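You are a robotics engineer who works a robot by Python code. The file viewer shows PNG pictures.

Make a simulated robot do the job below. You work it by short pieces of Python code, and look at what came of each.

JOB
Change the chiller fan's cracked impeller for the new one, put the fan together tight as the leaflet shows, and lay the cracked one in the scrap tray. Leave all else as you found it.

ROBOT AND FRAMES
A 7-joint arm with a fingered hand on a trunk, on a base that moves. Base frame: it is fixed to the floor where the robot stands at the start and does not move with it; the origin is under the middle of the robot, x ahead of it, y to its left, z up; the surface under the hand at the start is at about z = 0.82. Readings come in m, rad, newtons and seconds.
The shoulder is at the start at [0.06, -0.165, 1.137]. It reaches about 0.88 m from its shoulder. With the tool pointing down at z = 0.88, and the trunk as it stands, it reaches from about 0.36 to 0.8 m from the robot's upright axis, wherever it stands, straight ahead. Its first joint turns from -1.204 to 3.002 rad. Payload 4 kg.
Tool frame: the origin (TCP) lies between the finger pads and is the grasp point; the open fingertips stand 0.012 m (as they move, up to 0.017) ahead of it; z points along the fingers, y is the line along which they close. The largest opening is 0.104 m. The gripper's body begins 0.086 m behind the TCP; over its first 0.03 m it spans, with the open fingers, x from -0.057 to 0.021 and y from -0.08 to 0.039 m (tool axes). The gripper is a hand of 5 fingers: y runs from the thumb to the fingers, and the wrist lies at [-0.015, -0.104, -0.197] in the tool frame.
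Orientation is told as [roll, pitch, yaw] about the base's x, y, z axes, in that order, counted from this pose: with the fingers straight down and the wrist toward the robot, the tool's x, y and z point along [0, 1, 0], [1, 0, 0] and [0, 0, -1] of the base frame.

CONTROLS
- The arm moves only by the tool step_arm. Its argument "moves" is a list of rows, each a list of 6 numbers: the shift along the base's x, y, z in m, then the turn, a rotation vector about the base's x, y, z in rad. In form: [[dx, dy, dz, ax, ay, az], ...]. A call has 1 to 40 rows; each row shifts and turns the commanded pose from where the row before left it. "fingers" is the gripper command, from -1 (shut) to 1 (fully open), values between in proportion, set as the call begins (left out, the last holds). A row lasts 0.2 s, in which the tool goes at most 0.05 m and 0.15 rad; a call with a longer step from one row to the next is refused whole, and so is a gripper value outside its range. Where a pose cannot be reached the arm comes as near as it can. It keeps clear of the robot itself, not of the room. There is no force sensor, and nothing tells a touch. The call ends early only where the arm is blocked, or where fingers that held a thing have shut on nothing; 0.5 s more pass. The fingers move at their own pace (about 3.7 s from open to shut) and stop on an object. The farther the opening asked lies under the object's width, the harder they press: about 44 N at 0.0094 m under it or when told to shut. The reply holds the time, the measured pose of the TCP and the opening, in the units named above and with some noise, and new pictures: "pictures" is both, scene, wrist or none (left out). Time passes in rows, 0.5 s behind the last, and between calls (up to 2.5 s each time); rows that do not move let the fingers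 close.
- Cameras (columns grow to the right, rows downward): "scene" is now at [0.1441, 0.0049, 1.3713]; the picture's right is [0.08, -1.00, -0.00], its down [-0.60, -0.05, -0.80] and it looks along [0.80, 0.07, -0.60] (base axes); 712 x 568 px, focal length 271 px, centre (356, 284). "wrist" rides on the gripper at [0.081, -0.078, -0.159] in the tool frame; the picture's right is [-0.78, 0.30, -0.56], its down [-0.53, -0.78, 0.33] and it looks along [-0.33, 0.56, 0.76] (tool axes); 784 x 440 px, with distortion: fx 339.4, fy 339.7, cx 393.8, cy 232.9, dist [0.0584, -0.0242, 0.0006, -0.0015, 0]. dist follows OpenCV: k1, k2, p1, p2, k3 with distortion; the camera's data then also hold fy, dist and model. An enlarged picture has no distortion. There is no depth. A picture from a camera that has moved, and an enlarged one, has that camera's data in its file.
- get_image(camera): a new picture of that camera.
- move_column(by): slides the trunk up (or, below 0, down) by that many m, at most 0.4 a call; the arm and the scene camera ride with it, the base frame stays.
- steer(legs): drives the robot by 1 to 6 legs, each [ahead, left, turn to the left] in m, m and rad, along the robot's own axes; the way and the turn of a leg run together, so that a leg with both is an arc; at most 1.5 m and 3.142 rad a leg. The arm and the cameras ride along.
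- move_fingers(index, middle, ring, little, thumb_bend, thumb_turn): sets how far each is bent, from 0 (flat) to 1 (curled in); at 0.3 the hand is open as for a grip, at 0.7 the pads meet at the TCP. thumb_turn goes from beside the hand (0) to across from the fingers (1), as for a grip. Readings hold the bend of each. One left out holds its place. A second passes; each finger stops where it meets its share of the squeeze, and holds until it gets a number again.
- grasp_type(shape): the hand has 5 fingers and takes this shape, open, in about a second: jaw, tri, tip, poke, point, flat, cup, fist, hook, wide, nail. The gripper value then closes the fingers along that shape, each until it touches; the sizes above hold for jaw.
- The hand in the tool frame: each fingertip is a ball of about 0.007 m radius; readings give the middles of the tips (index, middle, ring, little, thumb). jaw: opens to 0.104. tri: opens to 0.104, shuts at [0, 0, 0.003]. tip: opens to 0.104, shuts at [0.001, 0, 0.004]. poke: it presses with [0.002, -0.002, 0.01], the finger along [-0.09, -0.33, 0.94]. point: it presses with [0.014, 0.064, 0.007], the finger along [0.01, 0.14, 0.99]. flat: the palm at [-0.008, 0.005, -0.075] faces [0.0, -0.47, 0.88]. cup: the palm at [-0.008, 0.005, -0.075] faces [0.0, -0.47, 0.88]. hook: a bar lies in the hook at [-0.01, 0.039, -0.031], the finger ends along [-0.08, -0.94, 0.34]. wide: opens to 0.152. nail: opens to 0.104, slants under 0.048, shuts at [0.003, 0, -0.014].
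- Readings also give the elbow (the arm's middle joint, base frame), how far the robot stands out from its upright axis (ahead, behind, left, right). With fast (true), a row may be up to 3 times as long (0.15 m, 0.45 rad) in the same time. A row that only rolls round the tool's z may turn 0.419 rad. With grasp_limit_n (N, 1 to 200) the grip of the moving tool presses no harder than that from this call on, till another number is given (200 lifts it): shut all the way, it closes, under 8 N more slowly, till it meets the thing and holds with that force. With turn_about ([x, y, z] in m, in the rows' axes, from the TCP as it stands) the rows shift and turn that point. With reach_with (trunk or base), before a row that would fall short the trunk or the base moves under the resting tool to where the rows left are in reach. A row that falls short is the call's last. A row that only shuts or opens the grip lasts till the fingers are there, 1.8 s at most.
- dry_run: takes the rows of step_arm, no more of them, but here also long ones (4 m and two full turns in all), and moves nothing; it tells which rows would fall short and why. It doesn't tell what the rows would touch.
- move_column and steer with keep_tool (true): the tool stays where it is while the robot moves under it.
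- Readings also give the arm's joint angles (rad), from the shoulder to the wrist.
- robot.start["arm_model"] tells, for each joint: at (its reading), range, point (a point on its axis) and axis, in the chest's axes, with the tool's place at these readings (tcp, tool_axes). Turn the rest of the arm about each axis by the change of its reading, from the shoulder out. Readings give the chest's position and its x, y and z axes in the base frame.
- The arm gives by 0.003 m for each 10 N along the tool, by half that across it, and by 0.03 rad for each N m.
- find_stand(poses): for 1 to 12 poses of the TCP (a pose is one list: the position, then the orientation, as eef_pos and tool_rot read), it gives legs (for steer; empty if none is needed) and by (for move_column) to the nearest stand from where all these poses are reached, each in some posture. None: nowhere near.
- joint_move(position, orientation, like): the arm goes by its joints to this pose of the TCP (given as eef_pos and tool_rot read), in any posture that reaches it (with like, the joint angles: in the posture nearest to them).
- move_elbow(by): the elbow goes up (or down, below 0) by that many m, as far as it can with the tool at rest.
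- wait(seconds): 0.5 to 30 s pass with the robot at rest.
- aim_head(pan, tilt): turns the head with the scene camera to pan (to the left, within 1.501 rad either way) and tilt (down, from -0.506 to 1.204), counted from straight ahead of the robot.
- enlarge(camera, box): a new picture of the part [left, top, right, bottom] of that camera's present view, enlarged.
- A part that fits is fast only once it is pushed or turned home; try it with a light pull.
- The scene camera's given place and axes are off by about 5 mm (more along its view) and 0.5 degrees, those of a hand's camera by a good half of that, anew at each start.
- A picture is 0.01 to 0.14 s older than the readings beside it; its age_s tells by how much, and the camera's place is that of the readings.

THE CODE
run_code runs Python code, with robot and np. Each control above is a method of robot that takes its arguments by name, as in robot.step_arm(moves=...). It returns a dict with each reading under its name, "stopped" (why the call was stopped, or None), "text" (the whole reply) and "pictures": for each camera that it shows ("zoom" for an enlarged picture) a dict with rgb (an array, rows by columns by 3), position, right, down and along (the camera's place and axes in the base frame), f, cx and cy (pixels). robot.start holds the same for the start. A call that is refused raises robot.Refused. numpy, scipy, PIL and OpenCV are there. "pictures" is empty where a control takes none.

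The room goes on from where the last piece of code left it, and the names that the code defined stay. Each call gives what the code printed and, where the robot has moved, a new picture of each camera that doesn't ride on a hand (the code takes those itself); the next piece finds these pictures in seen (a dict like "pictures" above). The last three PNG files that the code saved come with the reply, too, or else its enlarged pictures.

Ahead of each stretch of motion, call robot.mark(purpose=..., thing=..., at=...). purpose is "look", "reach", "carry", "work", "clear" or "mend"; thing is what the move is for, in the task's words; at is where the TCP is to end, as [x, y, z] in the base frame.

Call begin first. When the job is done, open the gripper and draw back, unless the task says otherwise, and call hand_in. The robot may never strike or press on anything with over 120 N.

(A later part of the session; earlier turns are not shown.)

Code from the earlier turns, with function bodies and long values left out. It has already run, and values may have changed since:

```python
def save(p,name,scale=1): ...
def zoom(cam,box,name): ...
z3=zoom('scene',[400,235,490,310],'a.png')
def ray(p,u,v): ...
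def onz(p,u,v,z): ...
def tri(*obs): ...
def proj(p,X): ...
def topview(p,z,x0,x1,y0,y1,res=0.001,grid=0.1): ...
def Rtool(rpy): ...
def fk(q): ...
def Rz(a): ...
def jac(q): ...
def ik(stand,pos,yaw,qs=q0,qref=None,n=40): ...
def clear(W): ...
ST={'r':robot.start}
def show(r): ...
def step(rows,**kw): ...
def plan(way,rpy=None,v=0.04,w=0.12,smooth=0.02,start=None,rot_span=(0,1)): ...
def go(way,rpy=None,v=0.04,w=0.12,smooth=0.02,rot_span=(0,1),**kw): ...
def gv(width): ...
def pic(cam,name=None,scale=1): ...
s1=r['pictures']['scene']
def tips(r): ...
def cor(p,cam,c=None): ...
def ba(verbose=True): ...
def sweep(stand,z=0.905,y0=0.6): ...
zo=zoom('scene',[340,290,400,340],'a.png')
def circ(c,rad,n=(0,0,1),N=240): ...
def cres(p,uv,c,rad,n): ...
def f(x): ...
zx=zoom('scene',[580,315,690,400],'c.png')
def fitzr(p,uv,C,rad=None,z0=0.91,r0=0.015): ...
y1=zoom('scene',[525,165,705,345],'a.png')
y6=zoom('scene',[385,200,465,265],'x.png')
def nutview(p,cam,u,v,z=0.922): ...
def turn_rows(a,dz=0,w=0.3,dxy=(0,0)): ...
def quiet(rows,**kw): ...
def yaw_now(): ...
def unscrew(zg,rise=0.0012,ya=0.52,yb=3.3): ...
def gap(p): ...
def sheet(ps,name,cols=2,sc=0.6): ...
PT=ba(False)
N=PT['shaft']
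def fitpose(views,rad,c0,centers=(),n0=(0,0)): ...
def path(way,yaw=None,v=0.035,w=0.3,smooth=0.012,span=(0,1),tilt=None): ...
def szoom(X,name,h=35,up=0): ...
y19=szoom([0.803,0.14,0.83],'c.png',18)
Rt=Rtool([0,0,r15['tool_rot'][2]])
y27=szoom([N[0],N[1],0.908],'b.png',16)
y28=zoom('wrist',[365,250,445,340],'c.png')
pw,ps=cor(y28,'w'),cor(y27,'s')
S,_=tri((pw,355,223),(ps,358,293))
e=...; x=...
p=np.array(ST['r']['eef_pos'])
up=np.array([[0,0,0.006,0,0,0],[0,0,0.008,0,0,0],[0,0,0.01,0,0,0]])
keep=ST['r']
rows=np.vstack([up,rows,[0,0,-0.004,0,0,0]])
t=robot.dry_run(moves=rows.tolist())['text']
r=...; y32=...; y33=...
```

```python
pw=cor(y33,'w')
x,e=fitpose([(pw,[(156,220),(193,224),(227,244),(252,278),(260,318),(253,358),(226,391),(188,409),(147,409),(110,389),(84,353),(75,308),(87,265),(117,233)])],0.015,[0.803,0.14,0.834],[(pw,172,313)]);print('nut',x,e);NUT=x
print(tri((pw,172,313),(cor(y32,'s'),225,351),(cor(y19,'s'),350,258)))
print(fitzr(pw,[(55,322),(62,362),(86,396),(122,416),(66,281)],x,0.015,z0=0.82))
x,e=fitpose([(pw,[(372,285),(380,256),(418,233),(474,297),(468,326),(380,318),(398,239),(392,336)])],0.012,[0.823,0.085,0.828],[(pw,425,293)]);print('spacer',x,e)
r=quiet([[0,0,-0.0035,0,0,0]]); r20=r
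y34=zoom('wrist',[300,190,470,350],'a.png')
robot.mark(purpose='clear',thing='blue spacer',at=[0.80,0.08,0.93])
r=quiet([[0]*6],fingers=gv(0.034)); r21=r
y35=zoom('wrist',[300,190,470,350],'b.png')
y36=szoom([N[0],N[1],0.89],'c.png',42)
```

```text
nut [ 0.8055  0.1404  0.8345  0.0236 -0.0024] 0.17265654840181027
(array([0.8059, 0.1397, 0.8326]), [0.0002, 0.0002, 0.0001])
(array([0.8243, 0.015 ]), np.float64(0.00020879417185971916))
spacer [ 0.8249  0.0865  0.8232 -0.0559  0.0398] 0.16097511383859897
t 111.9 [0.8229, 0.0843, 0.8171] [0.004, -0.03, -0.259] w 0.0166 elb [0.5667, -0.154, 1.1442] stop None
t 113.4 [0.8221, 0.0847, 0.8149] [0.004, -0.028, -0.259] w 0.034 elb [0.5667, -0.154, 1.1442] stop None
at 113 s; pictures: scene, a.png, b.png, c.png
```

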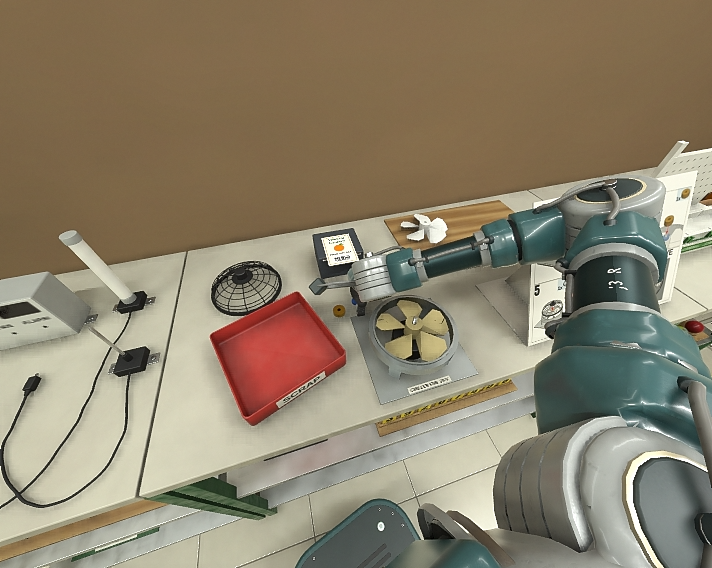

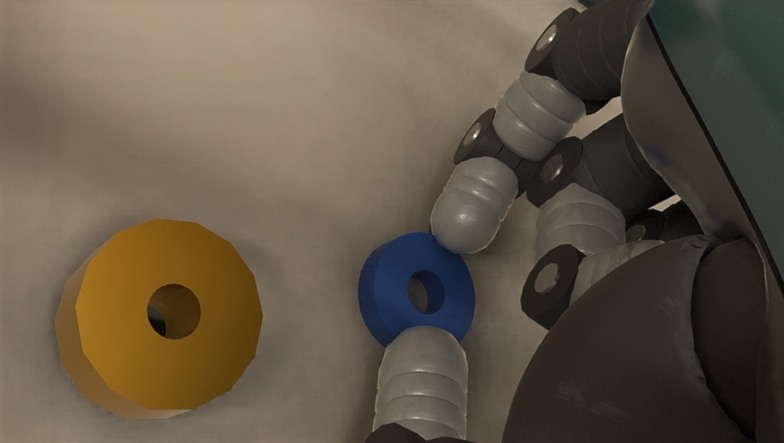

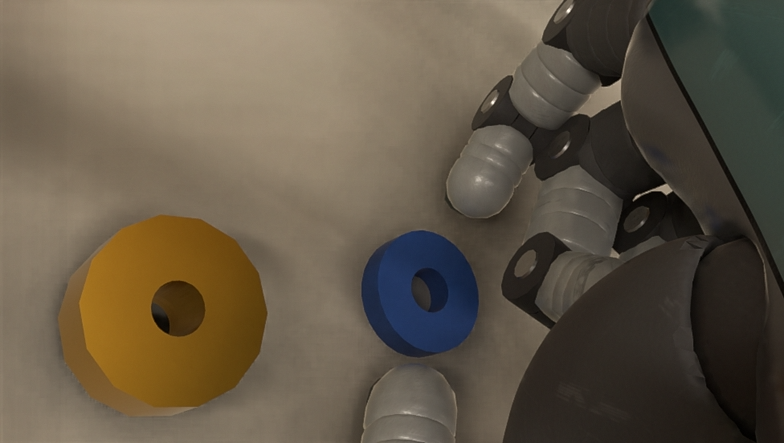

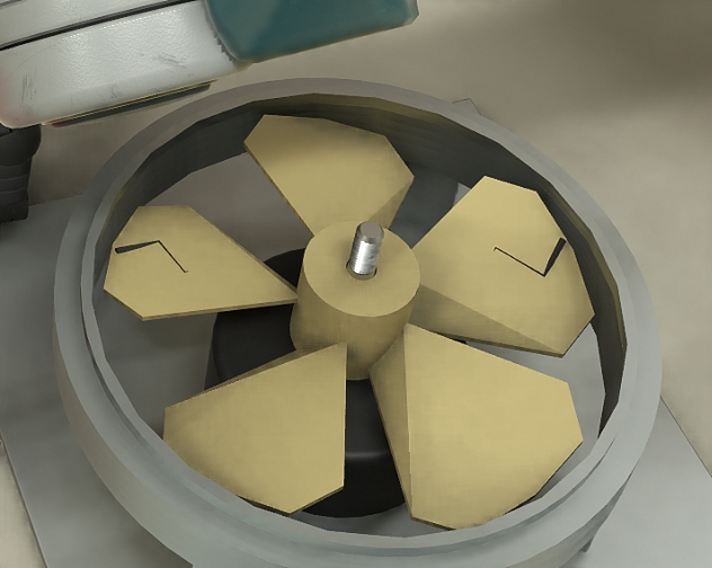

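```python
a,b=cor(y36,'s'),cor(zo,'s')
def pol(X,C): d=X-C; return 'r %.4f az %.0f z %.4f'%(np.hypot(*d[:2]),np.degrees(np.arctan2(d[1],d[0])),X[2])
for n,u,v in [('root1',(346,343),(308,333)),('outer1',(344,486),(182,454)),('tip1',(290,513),(104,459)),('low1',(166,407),(79,341)),('root2',(409,323),(396,341)),('outer2',(569,380),(535,461))]:
    X,e=tri((a,*u),(b,*v));print(n,pol(X,N),e)
H=PT['new'];a,b=cor(zx,'s'),cor(z3,'s')
for n,u,v in [('root1',(315,250),(324,227)),('outer1',(294,323),(282,268)),('root2',(381,265),(368,231)),('outer2',(553,360),(452,271)),('low',(112,233),(202,239))]:
    X,e=tri((a,*u),(b,*v));print('new',n,pol(X,H),e)
print(H)
print('ring top',fitzr(cor(y36,'s'),[(82,300),(110,420),(200,505),(400,553),(560,490),(635,370),(600,210),(480,125),(330,90),(170,125)],N,z0=0.88,r0=0.085))
save(y6,'a.png')
```

```text
root1 r 0.0177 az 142 z 0.8851 [0.0003, 0.0003]
outer1 r 0.0649 az 147 z 0.8863 [0.0004, 0.0004]
tip1 r 0.0756 az 136 z 0.8837 [0.0004, 0.0004]
low1 r 0.0642 az 94 z 0.8699 [0.0003, 0.0003]
root2 r 0.0185 az -151 z 0.8864 [0.0, 0.0]
outer2 r 0.0651 az -143 z 0.8879 [0.0002, 0.0002]
new root1 r 0.0163 az 139 z 0.8465 [0.0003, 0.0003]
new outer1 r 0.0637 az 145 z 0.8482 [0.0001, 0.0001]
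new root2 r 0.0169 az -147 z 0.8461 [0.0001, 0.0001]
new outer2 r 0.0645 az -143 z 0.8494 [0.0, 0.0]
new low r 0.0641 az 92 z 0.8308 [0.0002, 0.0002]
[ 1.0018 -0.2207  0.8621]
ring top (array([0.8838, 0.0835]), np.float64(0.003841783787624828))
at 113 s; pictures: a.png
```

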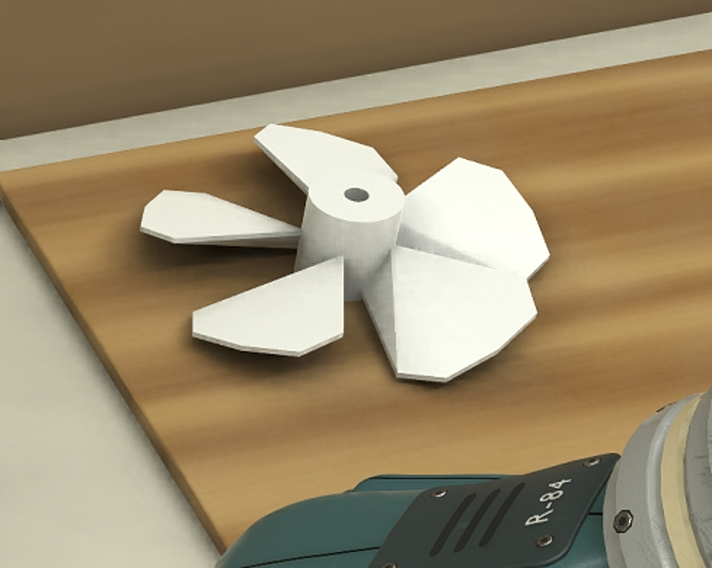

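```python
p=np.array(ST['r']['eef_pos'])
r=quiet(path([[p[0],p[1],0.905],[0.80,0.077,0.945]],0.15,span=(0.5,1)))
robot.mark(purpose='reach',thing='cracked impeller',at=[0.665,0.028,0.8985])
r=robot.grasp_type(shape='tri');ST['r']=r
rows=path([[0.665,0.028,0.955],[0.665,0.028,0.915]],0.95,v=0.03,span=(0,0.75),tilt=(0,0),smooth=0.008)
t=robot.dry_run(moves=rows.tolist())['text'];print(len(rows),t)
if t.startswith('every'):
    r=quiet(rows,fingers=gv(0.046)); r22=r; show(r)
    y37=szoom([N[0],N[1],0.905],'a.png',22)
    y38=zoom('wrist',[320,230,450,370],'b.png')
    y39=szoom([0.815,0.11,0.83],'c.png',22)
```

```text
t 116.0 [0.8, 0.0769, 0.9444] [-0.001, -0.027, 0.157] w 0.034 elb [0.4875, -0.199, 1.1567] stop None
10 every row is in reach
fingertips at the last pose, as now bent (base frame): [[0.692, 0.079, 0.913], [0.704, 0.068, 0.912], [0.681, 0.008, 0.972], [0.689, 0.001, 0.978], [0.629, -0.019, 0.914]]
t 119.9 [0.6648, 0.029, 0.917] [0.006, 0.001, 0.948] w 0.0459 elb [0.3357, -0.2169, 1.0882] stop None
t 119.9 pos [0.6648, 0.029, 0.917] rot [0.006, 0.001, 0.948] w 0.0459 stopped None
  q [2.035, 1.906, -2.021, 2.29, 1.714, -1.07, -0.435] elbow [0.3357, -0.2169, 1.0882] base [0.2793, 0.2731, 0.152] chest [0.2819, 0.269, 1.1368]
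  bend [0.53, 0.52, 0.95, 0.96, 0.52, 1.0] tips [[0.0086, 0.0302, 0.0039], [-0.0097, 0.0303, 0.0036], [-0.0247, -0.0067, -0.0551], [-0.0365, -0.0086, -0.0617], [0.001, -0.031, 0.0037]]
at 120 s; pictures: scene, a.png, b.png, c.png
```

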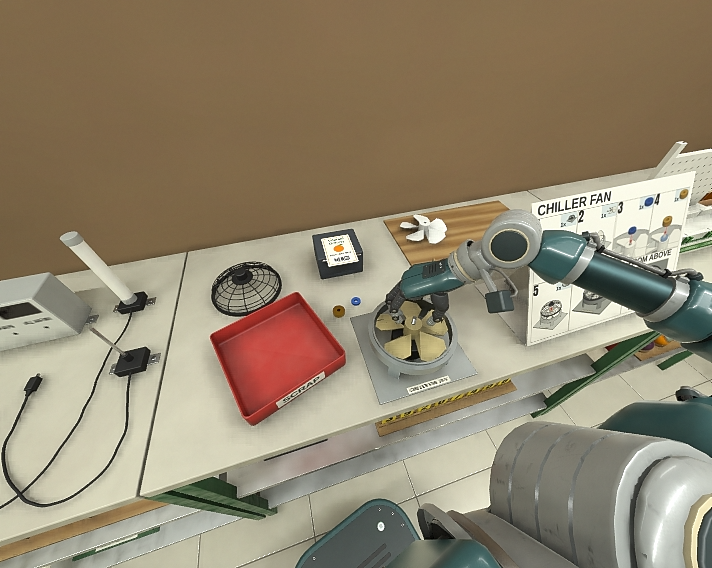

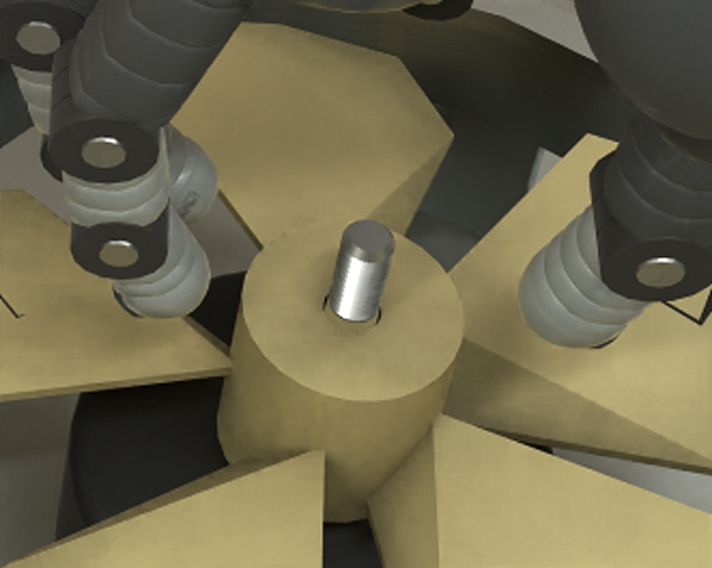

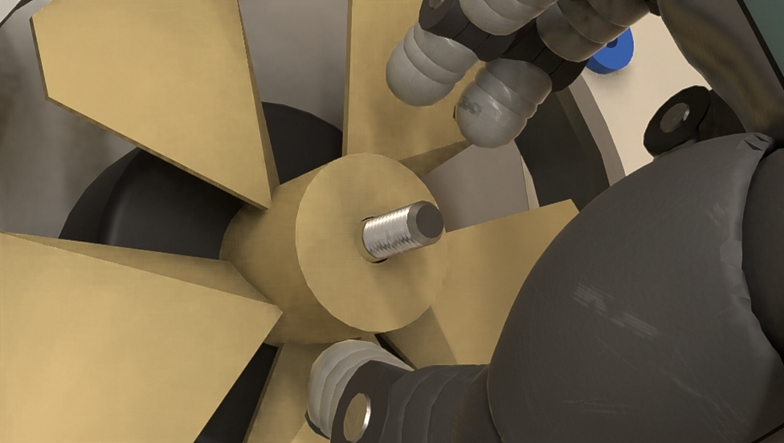

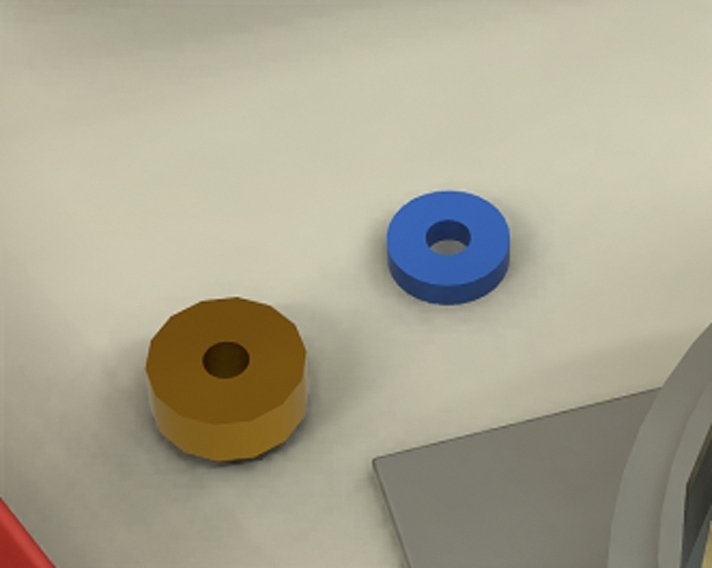

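```python
pw,ps=cor(y38,'w'),cor(y37,'s');Rt=Rtool(r22['tool_rot']);P=np.array(r22['eef_pos']);Q={}
for n,a,b in [('thumb',(347,388),(570,297)),('index',(419,73),(166,276)),('middle',(489,115),(177,183)),('shaft',(428,220),(369,239)),('hub',(371,242),(353,309))]:
    X,e=tri((pw,*a),(ps,*b));Q[n]=X;print(n,X,e,(X-P)@Rt)
mid=(Q['index']+Q['middle'])/4+Q['thumb']/2+0.0007*Rt[:,1]
d=Q['hub']-mid;d[2]-=0.0065;print(d)
if np.hypot(*d[:2])<0.004 and -0.023<d[2]<-0.015:
    r=quiet(np.outer([0.25,0.45,0.3],[*d,0,0,0]))
    r=quiet([[0]*6],fingers=-1,grasp_limit_n=14); r23=r; show(r)
    y40=zoom('wrist',[320,230,450,370],'a.png');y41=szoom([N[0],N[1],0.905],'x.png',22)
    robot.mark(purpose='carry',thing='cracked impeller',at=[0.745,0.295,0.856])
    r=quiet([[0,0,0.004,0,0,0],[0,0,0.006,0,0,0],[0,0,0.008,0,0,0]]); r24=r; show(r)
    y42=zoom('wrist',[320,230,450,370],'b.png');y43=szoom([N[0],N[1],0.905],'c.png',35)
```

```text
thumb [0.6448 0.005  0.9159] [0.0003, 0.0003] [ 0.0022 -0.0312  0.0011]
index [0.6735 0.0575 0.9141] [0.0001, 0.0001] [0.0095 0.0282 0.0029]
middle [0.6876 0.0479 0.9149] [0.0, 0.0] [-0.0075  0.0287  0.002 ]
shaft [0.6637 0.0291 0.9205] [0.0002, 0.0002] [ 0.001  -0.0006 -0.0035]
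hub [0.6639 0.0286 0.9013] [0.0002, 0.0002] [ 0.0004 -0.0008  0.0157]
[ 0.0008 -0.0008 -0.0204]
t 121.0 [0.6644, 0.0273, 0.8967] [0.006, -0.001, 0.948] w 0.0459 elb [0.3353, -0.2135, 1.0906] stop None
t 122.9 [0.665, 0.0265, 0.8979] [0.007, -0.003, 0.947] w 0.0242 elb [0.3353, -0.2135, 1.0906] stop None
t 122.9 pos [0.665, 0.0265, 0.8979] rot [0.007, -0.003, 0.947] w 0.0242 stopped None
  q [2.002, 1.906, -2.066, 2.278, 1.686, -1.005, -0.466] elbow [0.3353, -0.2135, 1.0906] base [0.2793, 0.2731, 0.152] chest [0.2819, 0.2693, 1.1368]
  bend [0.6, 0.61, 0.99, 1.0, 0.61, 1.0] tips [[0.0094, 0.0203, 0.0038], [-0.0098, 0.0181, 0.0037], [-0.0248, -0.0075, -0.0605], [-0.0362, -0.007, -0.0668], [-0.0004, -0.0195, 0.0035]]
t 124.0 [0.666, 0.0264, 0.9142] [0.004, -0.001, 0.946] w 0.0238 elb [0.3374, -0.2156, 1.0893] stop None
t 124.0 pos [0.666, 0.0264, 0.9142] rot [0.004, -0.001, 0.946] w 0.0238 stopped None
  q [2.011, 1.902, -2.011, 2.283, 1.716, -1.054, -0.447] elbow [0.3374, -0.2156, 1.0893] base [0.2793, 0.2731, 0.152] chest [0.282, 0.2691, 1.1368]
  bend [0.6, 0.61, 1.0, 1.0, 0.61, 1.0] tips [[0.0094, 0.0203, 0.0038], [-0.0098, 0.0181, 0.0037], [-0.025, -0.0052, -0.065], [-0.0373, -0.0056, -0.0703], [-0.0004, -0.0195, 0.0035]]
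at 124 s; pictures: scene, x.png, b.png, c.png
```

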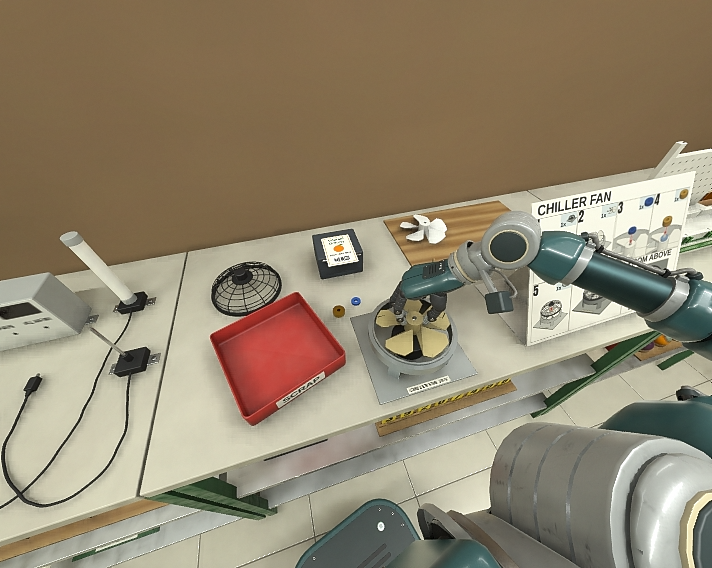

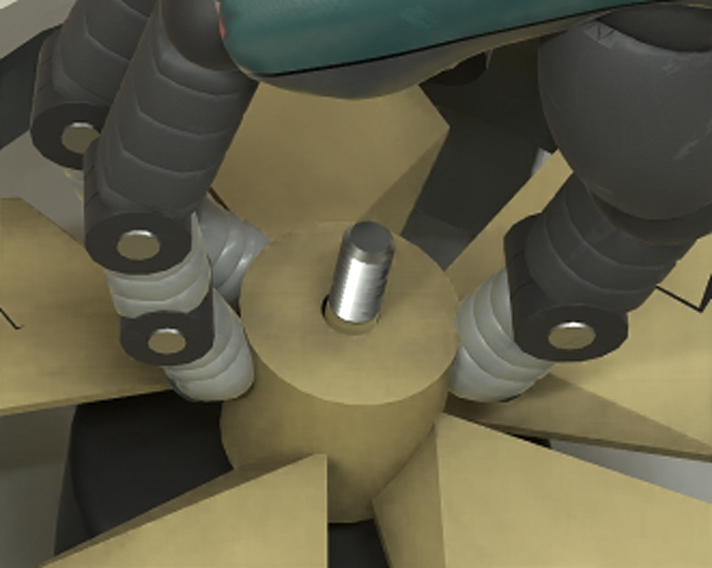

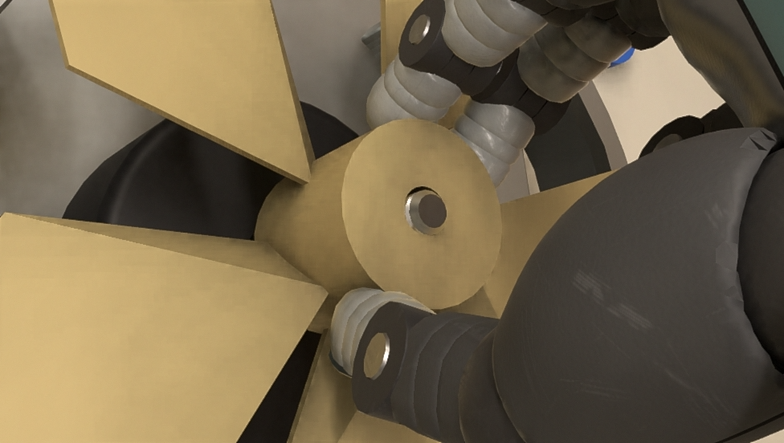

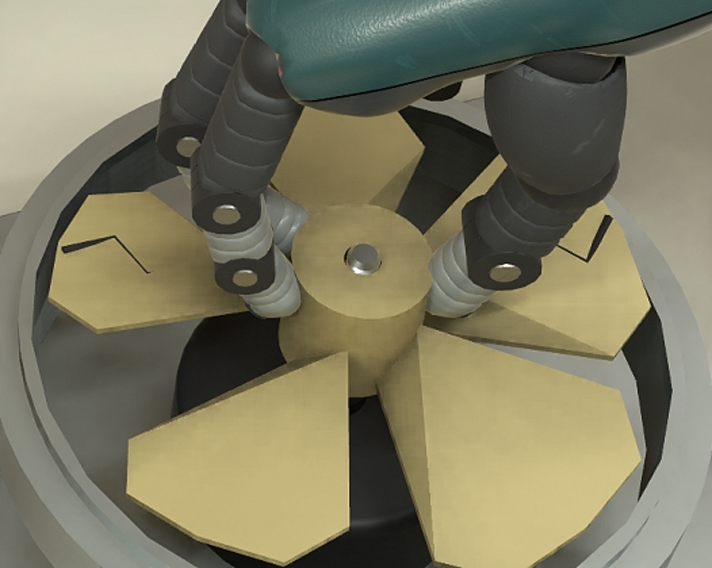

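```python
sc=cor(pic('scene'),'s')
TC=np.array([onz(sc,u,v,0.868) for u,v in [(209,335),(299,291),(347,354),(246,420)]]);print(TC,TC.mean(0))
tc=TC.mean(0)
def chain(pre,*a,**k):
    keep=ST['r'];ST['r']=dict(keep);pre=np.atleast_2d(pre)
    ST['r']['eef_pos']=list(np.array(keep['eef_pos'])+pre[:,:3].sum(0))
    try: rows=path(*a,**k)
    finally: ST['r']=keep
    return np.vstack([pre,rows])
p=np.array(ST['r']['eef_pos'])
rows=chain([[0,0,0.008,0,0,0],[0,0,0.012,0,0,0],[0,0,0.012,0,0,0],[0,0,0.012,0,0,0]],[[p[0]+0.003,p[1]+0.01,0.975],[tc[0],tc[1],0.95],[tc[0],tc[1],0.856]],0.6,span=(0.1,0.75))
rows=np.vstack([rows,[0,0,-0.004,0,0,0]])
t=robot.dry_run(moves=rows.tolist())['text'];print(len(rows),t)
if t.startswith('every') and np.hypot(tc[0]-0.745,tc[1]-0.292)<0.012:
    r=quiet(rows); r25=r; show(r)
    y44=szoom([tc[0],tc[1],0.85],'a.png',75)
    y45=pic('wrist','b.png')
    y46=szoom([N[0],N[1],0.885],'c.png',24)
```

```text
[[0.8246 0.4191 0.868 ]
 [0.8708 0.2146 0.868 ]
 [0.6705 0.1697 0.868 ]
 [0.6233 0.3684 0.868 ]] [0.7473 0.293  0.868 ]
19 every row is in reach
fingertips at the last pose, as now bent (base frame): [[0.758, 0.312, 0.848], [0.767, 0.297, 0.848], [0.756, 0.27, 0.917], [0.762, 0.26, 0.922], [0.73, 0.282, 0.849]]
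t 128.2 [0.7472, 0.292, 0.8545] [0.004, 0.0, 0.603] w 0.0236 elb [0.6431, -0.0772, 1.1566] stop None
t 128.2 pos [0.7472, 0.292, 0.8545] rot [0.004, 0.0, 0.603] w 0.0236 stopped None
  q [1.695, 0.824, -2.011, 2.217, 0.773, -0.939, 1.26] elbow [0.6431, -0.0772, 1.1566] base [0.2793, 0.2731, 0.152] chest [0.2824, 0.271, 1.1368]
  bend [0.6, 0.62, 1.0, 1.0, 0.61, 1.0] tips [[0.0094, 0.0203, 0.0038], [-0.0089, 0.0183, 0.0045], [-0.0243, -0.0036, -0.0651], [-0.0373, -0.0056, -0.0703], [-0.0004, -0.0195, 0.0035]]
at 128 s; pictures: scene, a.png, b.png, c.png
```

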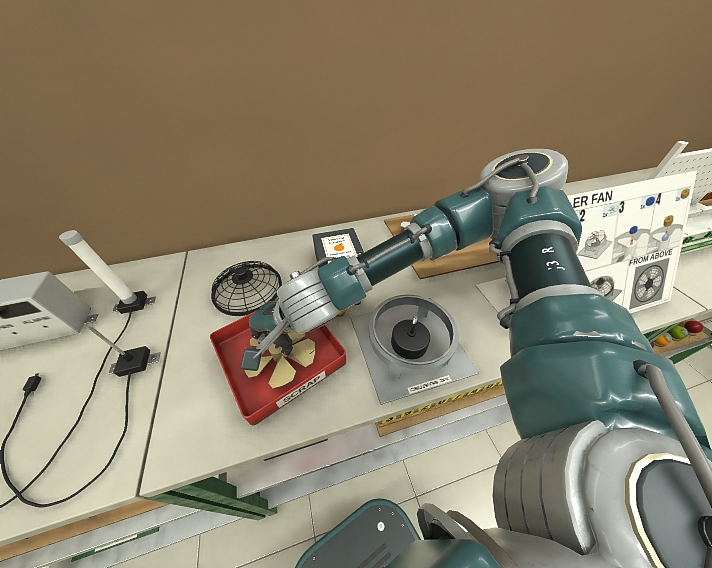

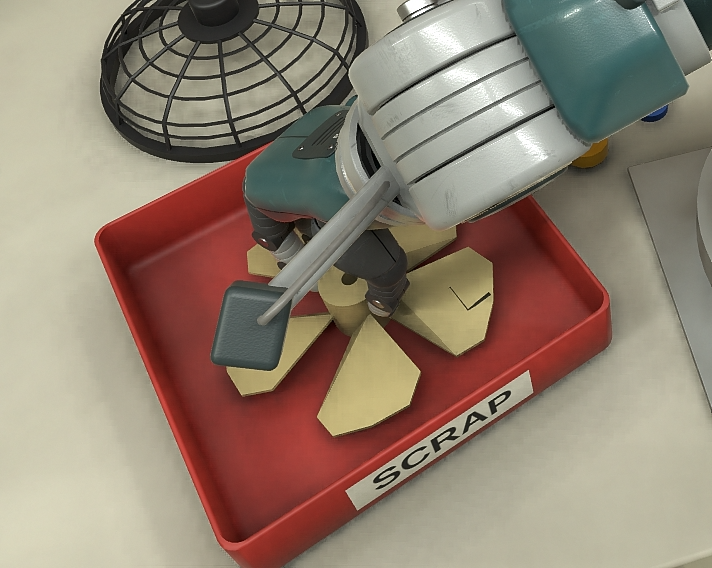

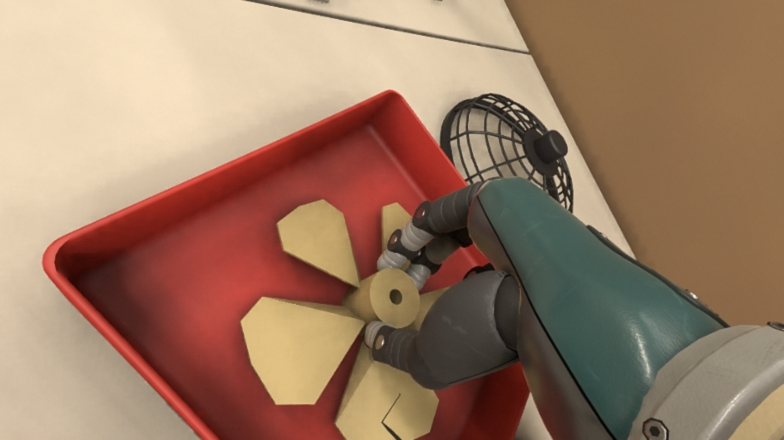

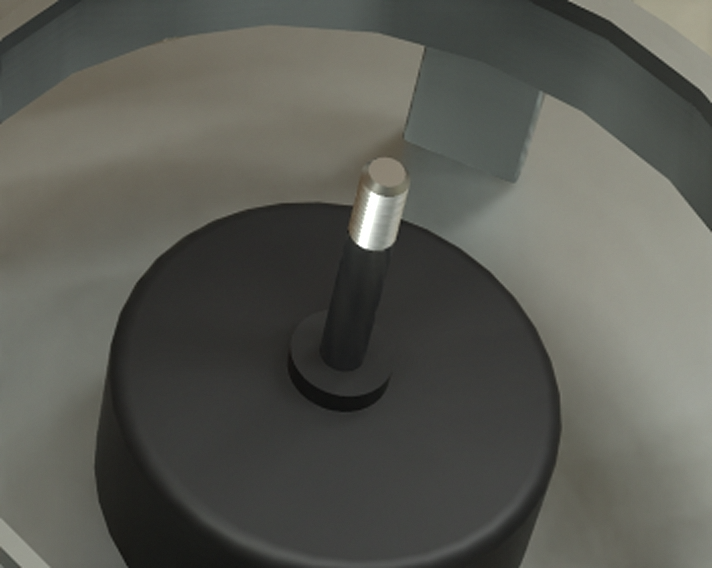

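```python
LC=tri((cor(y1,'s'),152,121),(cor(s1,'s'),483.5,241));print('leaflet corner',LC)
LB=np.array([0.5606,-0.2043,0.82])
LF=np.array([LB+a*(LC[0]-LB)+b*np.array([-0.04,-0.46,0]) for a in np.linspace(0,1,25) for b in np.linspace(0,1,30)])
def simpath(stand,q,poses):
    out=[]
    for pos,yaw in poses:
        q,e,er,W=ik(stand,pos,yaw,qs=q,n=10);out.append((q,e,W))
    return out
def swivel(stand,q,pos,yaw,dz):
    z0=ik(stand,pos,yaw,qs=q,n=3)[3][3,2]
    for k in range(200):
        J=jac(q)[0];nv=np.linalg.svd(J)[2][-1]
        if (fk(q+1e-3*nv)[0][3,2]-fk(q)[0][3,2])*dz<0: nv=-nv
        q,e,er,W=ik(stand,pos,yaw,qs=q+0.03*nv,n=3)
        if abs(W[3,2]-z0)>=abs(dz): break
    return q
qn=np.array(ST['r']['joint angles']);A=np.array([0.747,0.292,0.95]);B=np.array([H[0],H[1],0.95]);C=np.array([H[0],H[1],0.859])
for dzt in (0,0.08,0.15):
  for de in (0,0.1,0.18):
    for yf in (-0.5,-0.9):
        st=(0.2793,0.2715,0.152,dzt)
        q=ik(st,A,0.6,qs=qn,n=30)[0]
        if de: q=swivel(st,q,A,0.6,de)
        o=simpath(st,q,[(A+(B-A)*u,0.6+(yf-0.6)*min(1,u*1.3)) for u in np.linspace(0,1,20)]+[(B+(C-B)*u,yf) for u in (0.5,1)])
        print(dzt,de,yf,'err %.3f'%max(a[1] for a in o),'clr min %.3f end %.3f'%(min(clear(a[2]) for a in o),clear(o[-1][2])),o[-1][0].round(2),o[-1][2][3].round(3))
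```

```text
leaflet corner (array([ 0.7046, -0.214 ,  1.0865]), [0.0002, 0.0002])
0 0 -0.5 err 0.000 clr min 0.068 end 0.068 [ 1.6   1.02 -2.    0.8   1.52 -0.72  0.58] [ 0.597 -0.129  1.136]
0 0 -0.9 err 0.000 clr min 0.097 end 0.097 [ 1.6   0.94 -2.01  0.77  1.3  -0.92  1.11] [ 0.617 -0.108  1.136]
0 0.1 -0.5 err 0.000 clr min 0.081 end 0.081 [ 1.76  0.96 -2.4   0.8   1.8  -0.61  0.56] [ 0.608 -0.117  1.163]
0 0.1 -0.9 err 0.000 clr min 0.113 end 0.113 [ 1.75  0.86 -2.45  0.77  1.6  -0.79  1.13] [ 0.629 -0.093  1.165]
0 0.18 -0.5 err 0.004 clr min 0.081 end 0.081 [ 1.76  0.96 -2.4   0.8   1.8  -0.61  0.56] [ 0.608 -0.117  1.163]
0 0.18 -0.9 err 0.003 clr min 0.113 end 0.113 [ 1.75  0.86 -2.45  0.77  1.6  -0.79  1.13] [ 0.629 -0.093  1.165]
0.08 0 -0.5 err 0.000 clr min 0.089 end 0.089 [ 1.39  0.93 -1.96  0.64  1.62 -0.58  0.53] [ 0.614 -0.107  1.173]
0.08 0 -0.9 err 0.000 clr min 0.118 end 0.118 [ 1.39  0.85 -1.95  0.6   1.32 -0.79  1.11] [ 0.631 -0.086  1.169]
0.08 0.1 -0.5 err 0.001 clr min 0.100 end 0.100 [ 1.5   0.89 -2.3   0.64  1.9  -0.49  0.5 ] [ 0.624 -0.098  1.19 ]
0.08 0.1 -0.9 err 0.000 clr min 0.132 end 0.132 [ 1.51  0.79 -2.37  0.6   1.65 -0.68  1.12] [ 0.643 -0.073  1.19 ]
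0.08 0.18 -0.5 err 0.005 clr min 0.100 end 0.100 [ 1.5   0.89 -2.3   0.64  1.9  -0.49  0.5 ] [ 0.624 -0.098  1.19 ]
0.08 0.18 -0.9 err 0.004 clr min 0.132 end 0.132 [ 1.51  0.79 -2.37  0.6   1.65 -0.68  1.12] [ 0.643 -0.073  1.19 ]
0.15 0 -0.5 err 0.000 clr min 0.120 end 0.120 [ 1.15  0.72 -1.77  0.22  1.87 -0.52  0.18] [ 0.637 -0.051  1.175]
0.15 0 -0.9 err 0.002 clr min 0.147 end 0.157 [ 1.16  0.61 -1.78  0.12  1.48 -0.67  0.83] [ 0.652 -0.018  1.169]
0.15 0.1 -0.5 err 0.002 clr min 0.122 end 0.122 [ 1.18  0.71 -2.05  0.22  2.15 -0.5   0.16] [ 0.639 -0.049  1.178]
0.15 0.1 -0.9 err 0.002 clr min 0.157 end 0.157 [ 1.18  0.6  -2.17  0.12  1.86 -0.65  0.83] [ 0.652 -0.018  1.169]
0.15 0.18 -0.5 err 0.004 clr min 0.122 end 0.122 [ 1.18  0.71 -2.05  0.22  2.15 -0.5   0.16] [ 0.639 -0.049  1.178]
0.15 0.18 -0.9 err 0.003 clr min 0.157 end 0.157 [ 1.18  0.6  -2.17  0.12  1.86 -0.65  0.83] [ 0.652 -0.018  1.169]
at 128 s; pictures: none, as the robot has not moved
```

```python
st=(0.2793,0.2715,0.152,0)
for yf in (-0.9,-1.1,-1.3):
    q=simpath(st,ik(st,A,0.6,qs=qn,n=30)[0],[(A+(B-A)*u,0.6+(yf-0.6)*min(1,u*1.3)) for u in np.linspace(0,1,20)]+[(C,yf)])[-1][0]
    o=[]
    for k in range(7):
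        _,e,_,W=ik(st,C,yf,qs=q,n=3);o.append((round(W[3,2],3),round(clear(W),3)));q=swivel(st,q,C,yf,-0.02)
    print(yf,q.round(2),[(float(a),float(b)) for a,b in o])
p=np.array(ST['r']['eef_pos'])
rows=path([[p[0],p[1],0.95],[H[0]-0.005,H[1]+0.01,0.95],[H[0],H[1],0.86]],-1.1,v=0.04,span=(0.1,0.8),smooth=0.02)
print(len(rows),robot.dry_run(moves=rows.tolist())['text'])
```

```text
-0.9 [ 0.98  0.51  0.32  0.77 -0.29 -1.25  0.46] [(1.136, 0.097), (1.114, 0.09), (1.094, 0.09), (1.073, 0.092), (1.052, 0.098), (1.032, 0.108), (1.011, 0.124)]
-1.1 [ 1.04  0.5   0.28  0.68 -0.41 -1.29  0.7 ] [(1.131, 0.115), (1.11, 0.109), (1.089, 0.109), (1.069, 0.113), (1.049, 0.12), (1.028, 0.134), (1.008, 0.164)]
-1.3 [ 1.14  0.5   0.21  0.51 -0.51 -1.31  0.95] [(1.122, 0.14), (1.101, 0.135), (1.08, 0.137), (1.06, 0.146), (1.04, 0.164), (1.032, 0.184), (1.032, 0.184)]
22 every row is in reach
fingertips at the last pose, as now bent (base frame): [[1.018, -0.232, 0.853], [1.001, -0.239, 0.853], [0.977, -0.226, 0.922], [0.965, -0.23, 0.927], [0.992, -0.201, 0.854]]
at 128 s; pictures: scene
```

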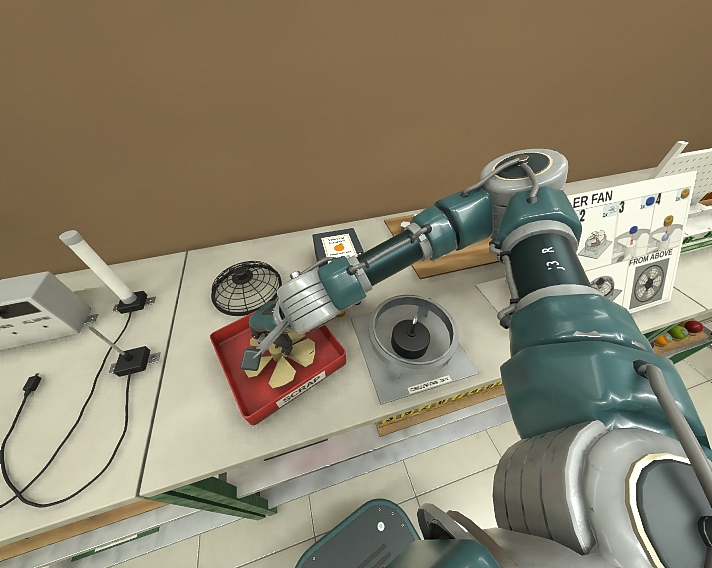

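```python
robot.mark(purpose='clear',thing='cracked impeller',at=[p[0],p[1],p[2]])
r=quiet([[0]*6],fingers=gv(0.05))
robot.mark(purpose='reach',thing='new impeller',at=[H[0],H[1],0.859])
rows=path([[p[0],p[1],0.955],[H[0]-0.003,H[1]+0.006,0.955],[H[0],H[1],0.885]],-1.15,v=0.04,span=(0.1,0.78),smooth=0.02,tilt=(0,0))
r=quiet(rows); r26=r; show(r)
y47=szoom([H[0],H[1],0.87],'a.png',22)
y48=zoom('wrist',[300,230,450,380],'b.png')
```

```text
t 129.9 [0.7486, 0.295, 0.8541] [0.005, -0.005, 0.606] w 0.054 elb [0.6408, -0.0771, 1.1573] stop None
t 135.3 [1.0002, -0.2218, 0.8826] [-0.002, 0.008, -1.15] w 0.051 elb [0.626, -0.097, 1.1407] stop None
t 135.3 pos [1.0002, -0.2218, 0.8826] rot [-0.002, 0.008, -1.15] w 0.051 stopped None
  q [1.623, 0.901, -1.946, 0.738, 1.211, -1.138, 1.311] elbow [0.626, -0.097, 1.1407] base [0.2793, 0.2731, 0.152] chest [0.2857, 0.2694, 1.1379]
  bend [0.51, 0.51, 0.95, 0.96, 0.51, 1.0] tips [[0.0096, 0.0315, 0.004], [-0.0097, 0.032, 0.0038], [-0.025, -0.0077, -0.0554], [-0.037, -0.0087, -0.0617], [0.0002, -0.0339, 0.0035]]
at 135 s; pictures: scene, a.png, b.png
```

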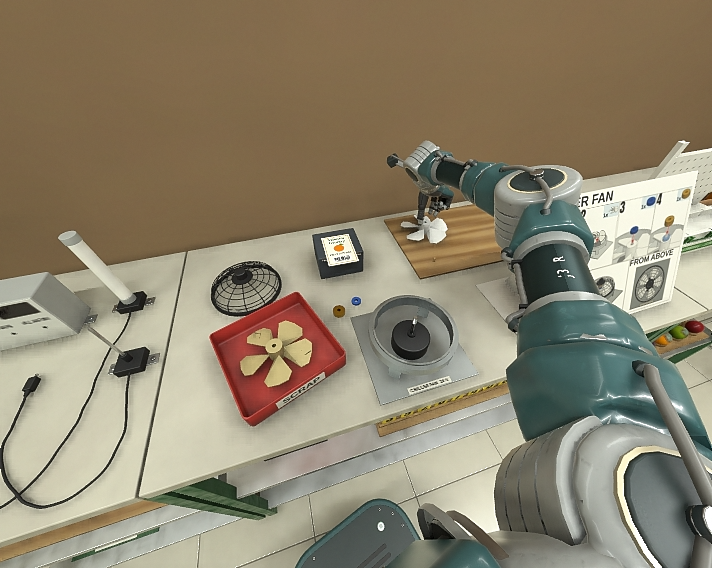

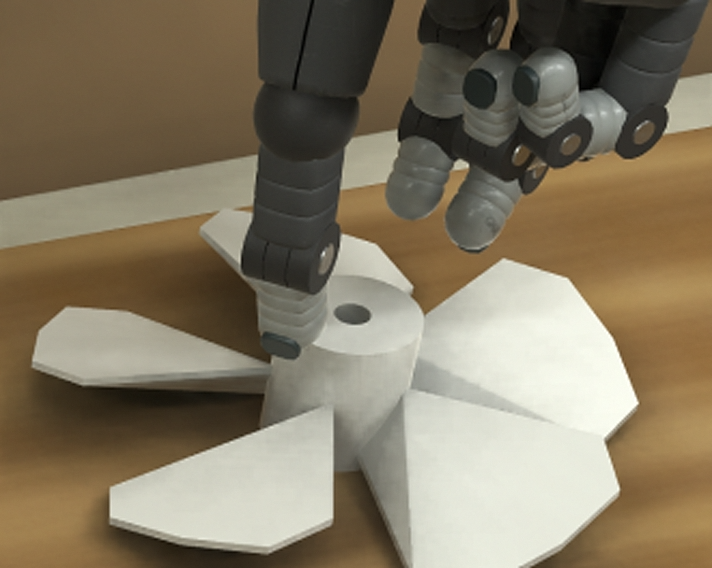

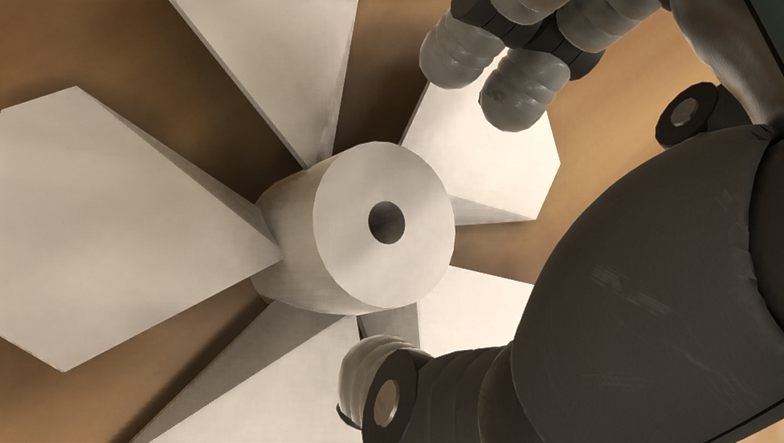

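```python
pw,ps=cor(y48,'w'),cor(y47,'s');Rt=Rtool(r26['tool_rot']);P=np.array(r26['eef_pos']);Q={}
for n,a,b in [('thumb',(374,384),(294,322)),('index',(449,59),(414,192)),('middle',(510,101),(474,221)),('hub',(386.5,222.5),(351.5,314))]:
    X,e=tri((pw,*a),(ps,*b));Q[n]=X;print(n,X,e,(X-P)@Rt)
mid=(Q['index']+Q['middle'])/4+Q['thumb']/2+0.0007*Rt[:,1]
d=Q['hub']-mid;d[2]-=0.0075;print(d)
if np.hypot(*d[:2])<0.006 and -0.03<d[2]<-0.018:
    r=quiet([[d[0]*.5,d[1]*.5,d[2]*.2,0.001,-0.004,0],[d[0]*.5,d[1]*.5,d[2]*.35,0.001,-0.003,0],[0,0,d[2]*.3,0,0,0],[0,0,d[2]*.15,0,0,0]])
    y49=zoom('wrist',[320,230,450,370],'a.png')
    r=quiet([[0]*6],fingers=-1,grasp_limit_n=12); r27=r; show(r)
    y50=zoom('wrist',[320,230,450,370],'b.png');y51=szoom([H[0],H[1],0.86],'c.png',22)
```

```text
thumb [ 0.9867 -0.1933  0.8763] [0.0002, 0.0002] [-0.0007 -0.0315  0.0066]
index [ 1.022  -0.2495  0.8768] [0.0005, 0.0005] [0.0086 0.0342 0.0055]
middle [ 1.0062 -0.2565  0.8762] [0.0007, 0.0007] [-0.0087  0.0342  0.0061]
hub [ 1.0026 -0.2229  0.8611] [0.0008, 0.0008] [0.0018 0.0022 0.0215]
[ 0.0019  0.0009 -0.0228]
t 136.5 [1.0021, -0.2218, 0.8593] [-0.002, 0.006, -1.152] w 0.051 elb [0.6351, -0.0936, 1.135] stop None
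t 138.5 [1.0016, -0.2217, 0.8594] [-0.002, 0.006, -1.15] w 0.0254 elb [0.6324, -0.0919, 1.1329] stop None
t 138.5 pos [1.0016, -0.2217, 0.8594] rot [-0.002, 0.006, -1.15] w 0.0254 stopped None
  q [1.592, 0.88, -1.99, 0.712, 1.246, -1.089, 1.332] elbow [0.6324, -0.0919, 1.1329] base [0.2793, 0.2731, 0.152] chest [0.2858, 0.2695, 1.1381]
  bend [0.6, 0.6, 0.99, 1.0, 0.6, 1.0] tips [[0.0085, 0.0197, 0.0036], [-0.0085, 0.0197, 0.0032], [-0.0242, -0.0073, -0.0615], [-0.0363, -0.0088, -0.0664], [-0.0002, -0.021, 0.0035]]
at 139 s; pictures: scene, a.png, b.png, c.png
```

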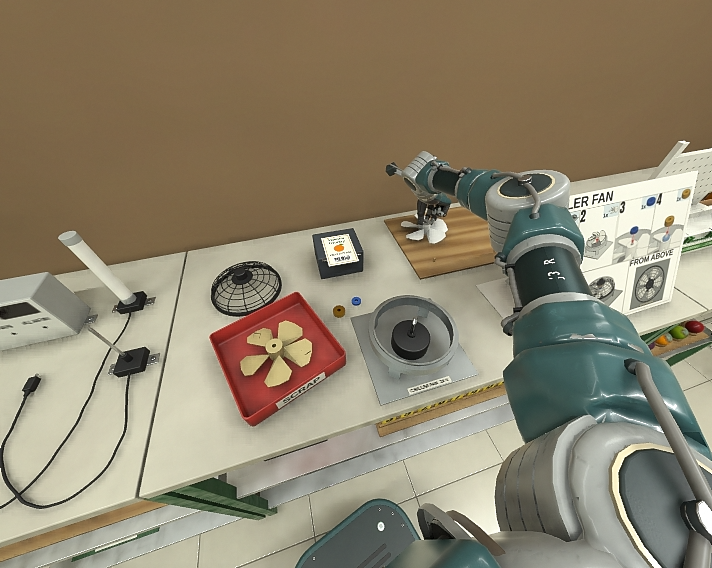

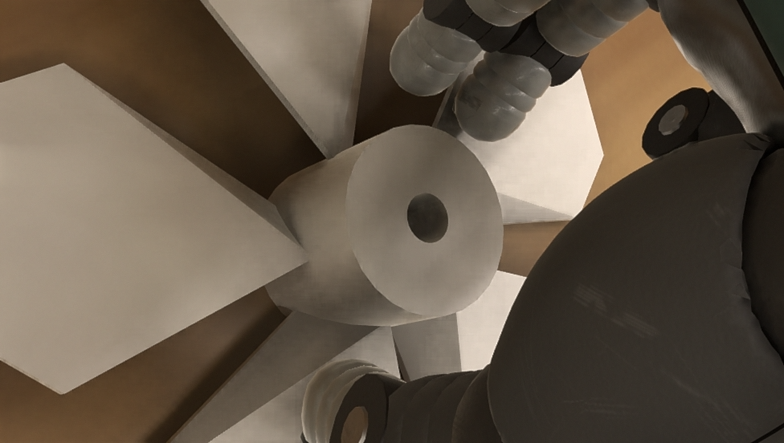

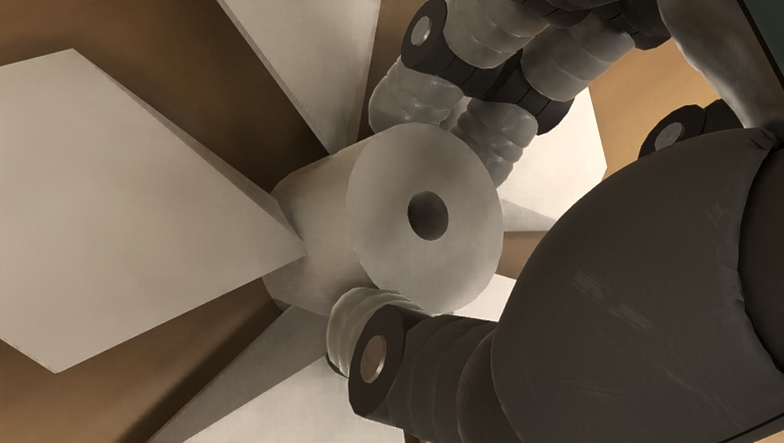

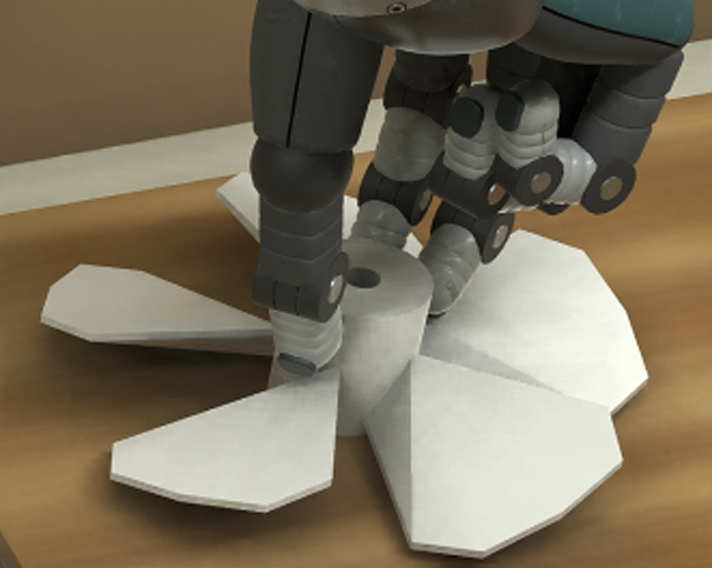

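```python
def simrows(rows):
    r=ST['r'];P=np.array(r['eef_pos'])+np.cumsum(rows[:,:3],0);Y=yaw_now()+np.cumsum(rows[:,5])
    o=simpath((0.2793,0.2715,0.152,0),np.array(r['joint angles']),list(zip(P,Y)));return np.array([clear(a[2]) for a in o])
robot.mark(purpose='carry',thing='new impeller',at=[0.665,0.027,0.898])
p=np.array(ST['r']['eef_pos'])
rows=chain([[0,0,0.005,0,0,0],[0,0,0.012,0,0,0]],[[p[0]-0.003,p[1]+0.008,0.945],[0.885,-0.01,0.975],[0.6655,0.0268,0.975],[0.6655,0.0268,0.962]],0.9,v=0.035,span=(0.14,0.97),smooth=0.012,tilt=(0,0))
c=simrows(rows);t=robot.dry_run(moves=rows.tolist())['text'];print(len(rows),c.round(3),t)
if t.startswith('every') and c.min()>0.105:
    r=quiet(rows); r28=r; show(r)
    y52=zoom('wrist',[270,200,450,400],'a.png');y53=szoom([N[0],N[1],0.94],'b.png',42)
    y54=zoom('wrist',[320,230,450,370],'c.png')
```

```text
22 [0.119 0.119 0.12  0.122 0.129 0.129 0.125 0.125 0.128 0.133 0.14  0.147
 0.154 0.157 0.161 0.166 0.172 0.178 0.185 0.19  0.19  0.19 ] every row is in reach
fingertips at the last pose, as now bent (base frame): [[0.671, 0.048, 0.958], [0.685, 0.037, 0.958], [0.681, 0.006, 1.023], [0.689, -0.002, 1.029], [0.653, 0.01, 0.959]]
t 144.1 [0.6671, 0.0264, 0.9622] [0.007, 0.002, 0.901] w 0.0241 elb [0.3447, -0.2164, 1.0917] stop None
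t 144.1 pos [0.6671, 0.0264, 0.9622] rot [0.007, 0.002, 0.901] w 0.0241 stopped None
  q [2.07, 1.888, -1.885, 2.297, 1.77, -1.183, -0.33] elbow [0.3447, -0.2164, 1.0917] base [0.2793, 0.2731, 0.152] chest [0.2831, 0.2703, 1.1378]
  bend [0.6, 0.6, 1.0, 1.0, 0.61, 1.0] tips [[0.0085, 0.0197, 0.0036], [-0.0085, 0.0197, 0.0032], [-0.0251, -0.0032, -0.0654], [-0.0369, -0.0063, -0.0701], [-0.0002, -0.021, 0.0035]]
at 144 s; pictures: scene, a.png, b.png, c.png
```

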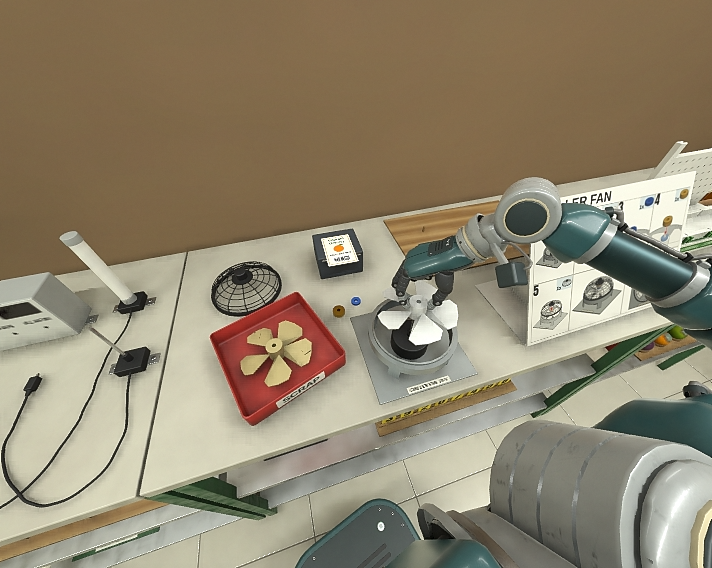

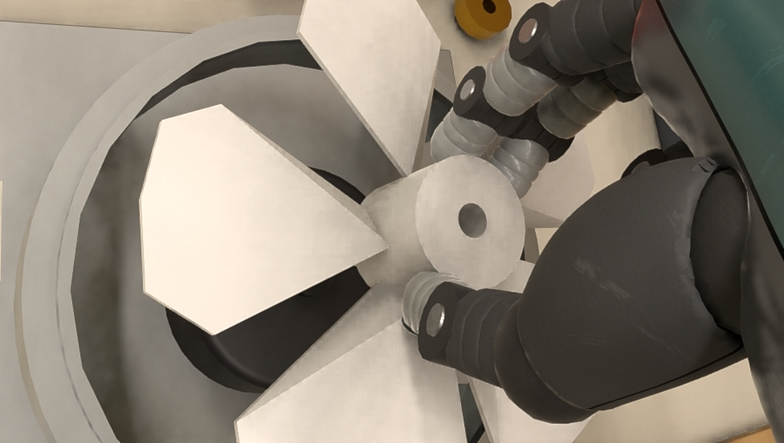

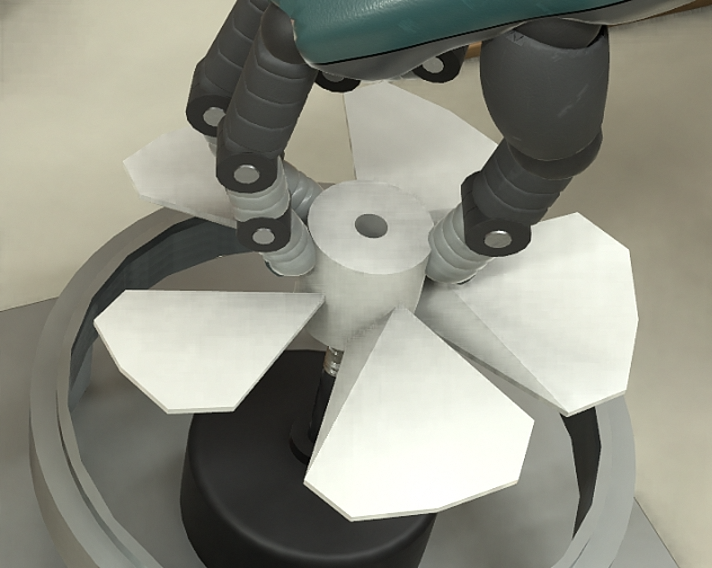

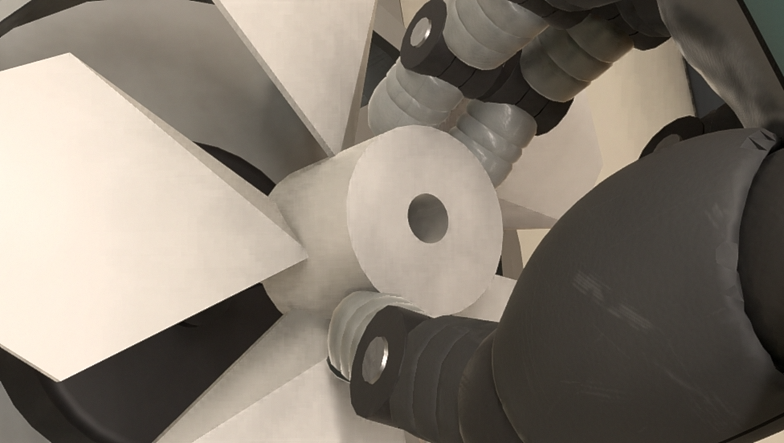

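```python
y55=zoom('wrist',[165,190,335,400],'a.png')
y56=szoom([N[0],N[1],0.90],'b.png',50)
y57=szoom([N[0],N[1],0.92],'c.png',24)
w28=pic('wrist');s28=pic('scene')
```

```text
at 144 s; pictures: a.png, b.png, c.png
```

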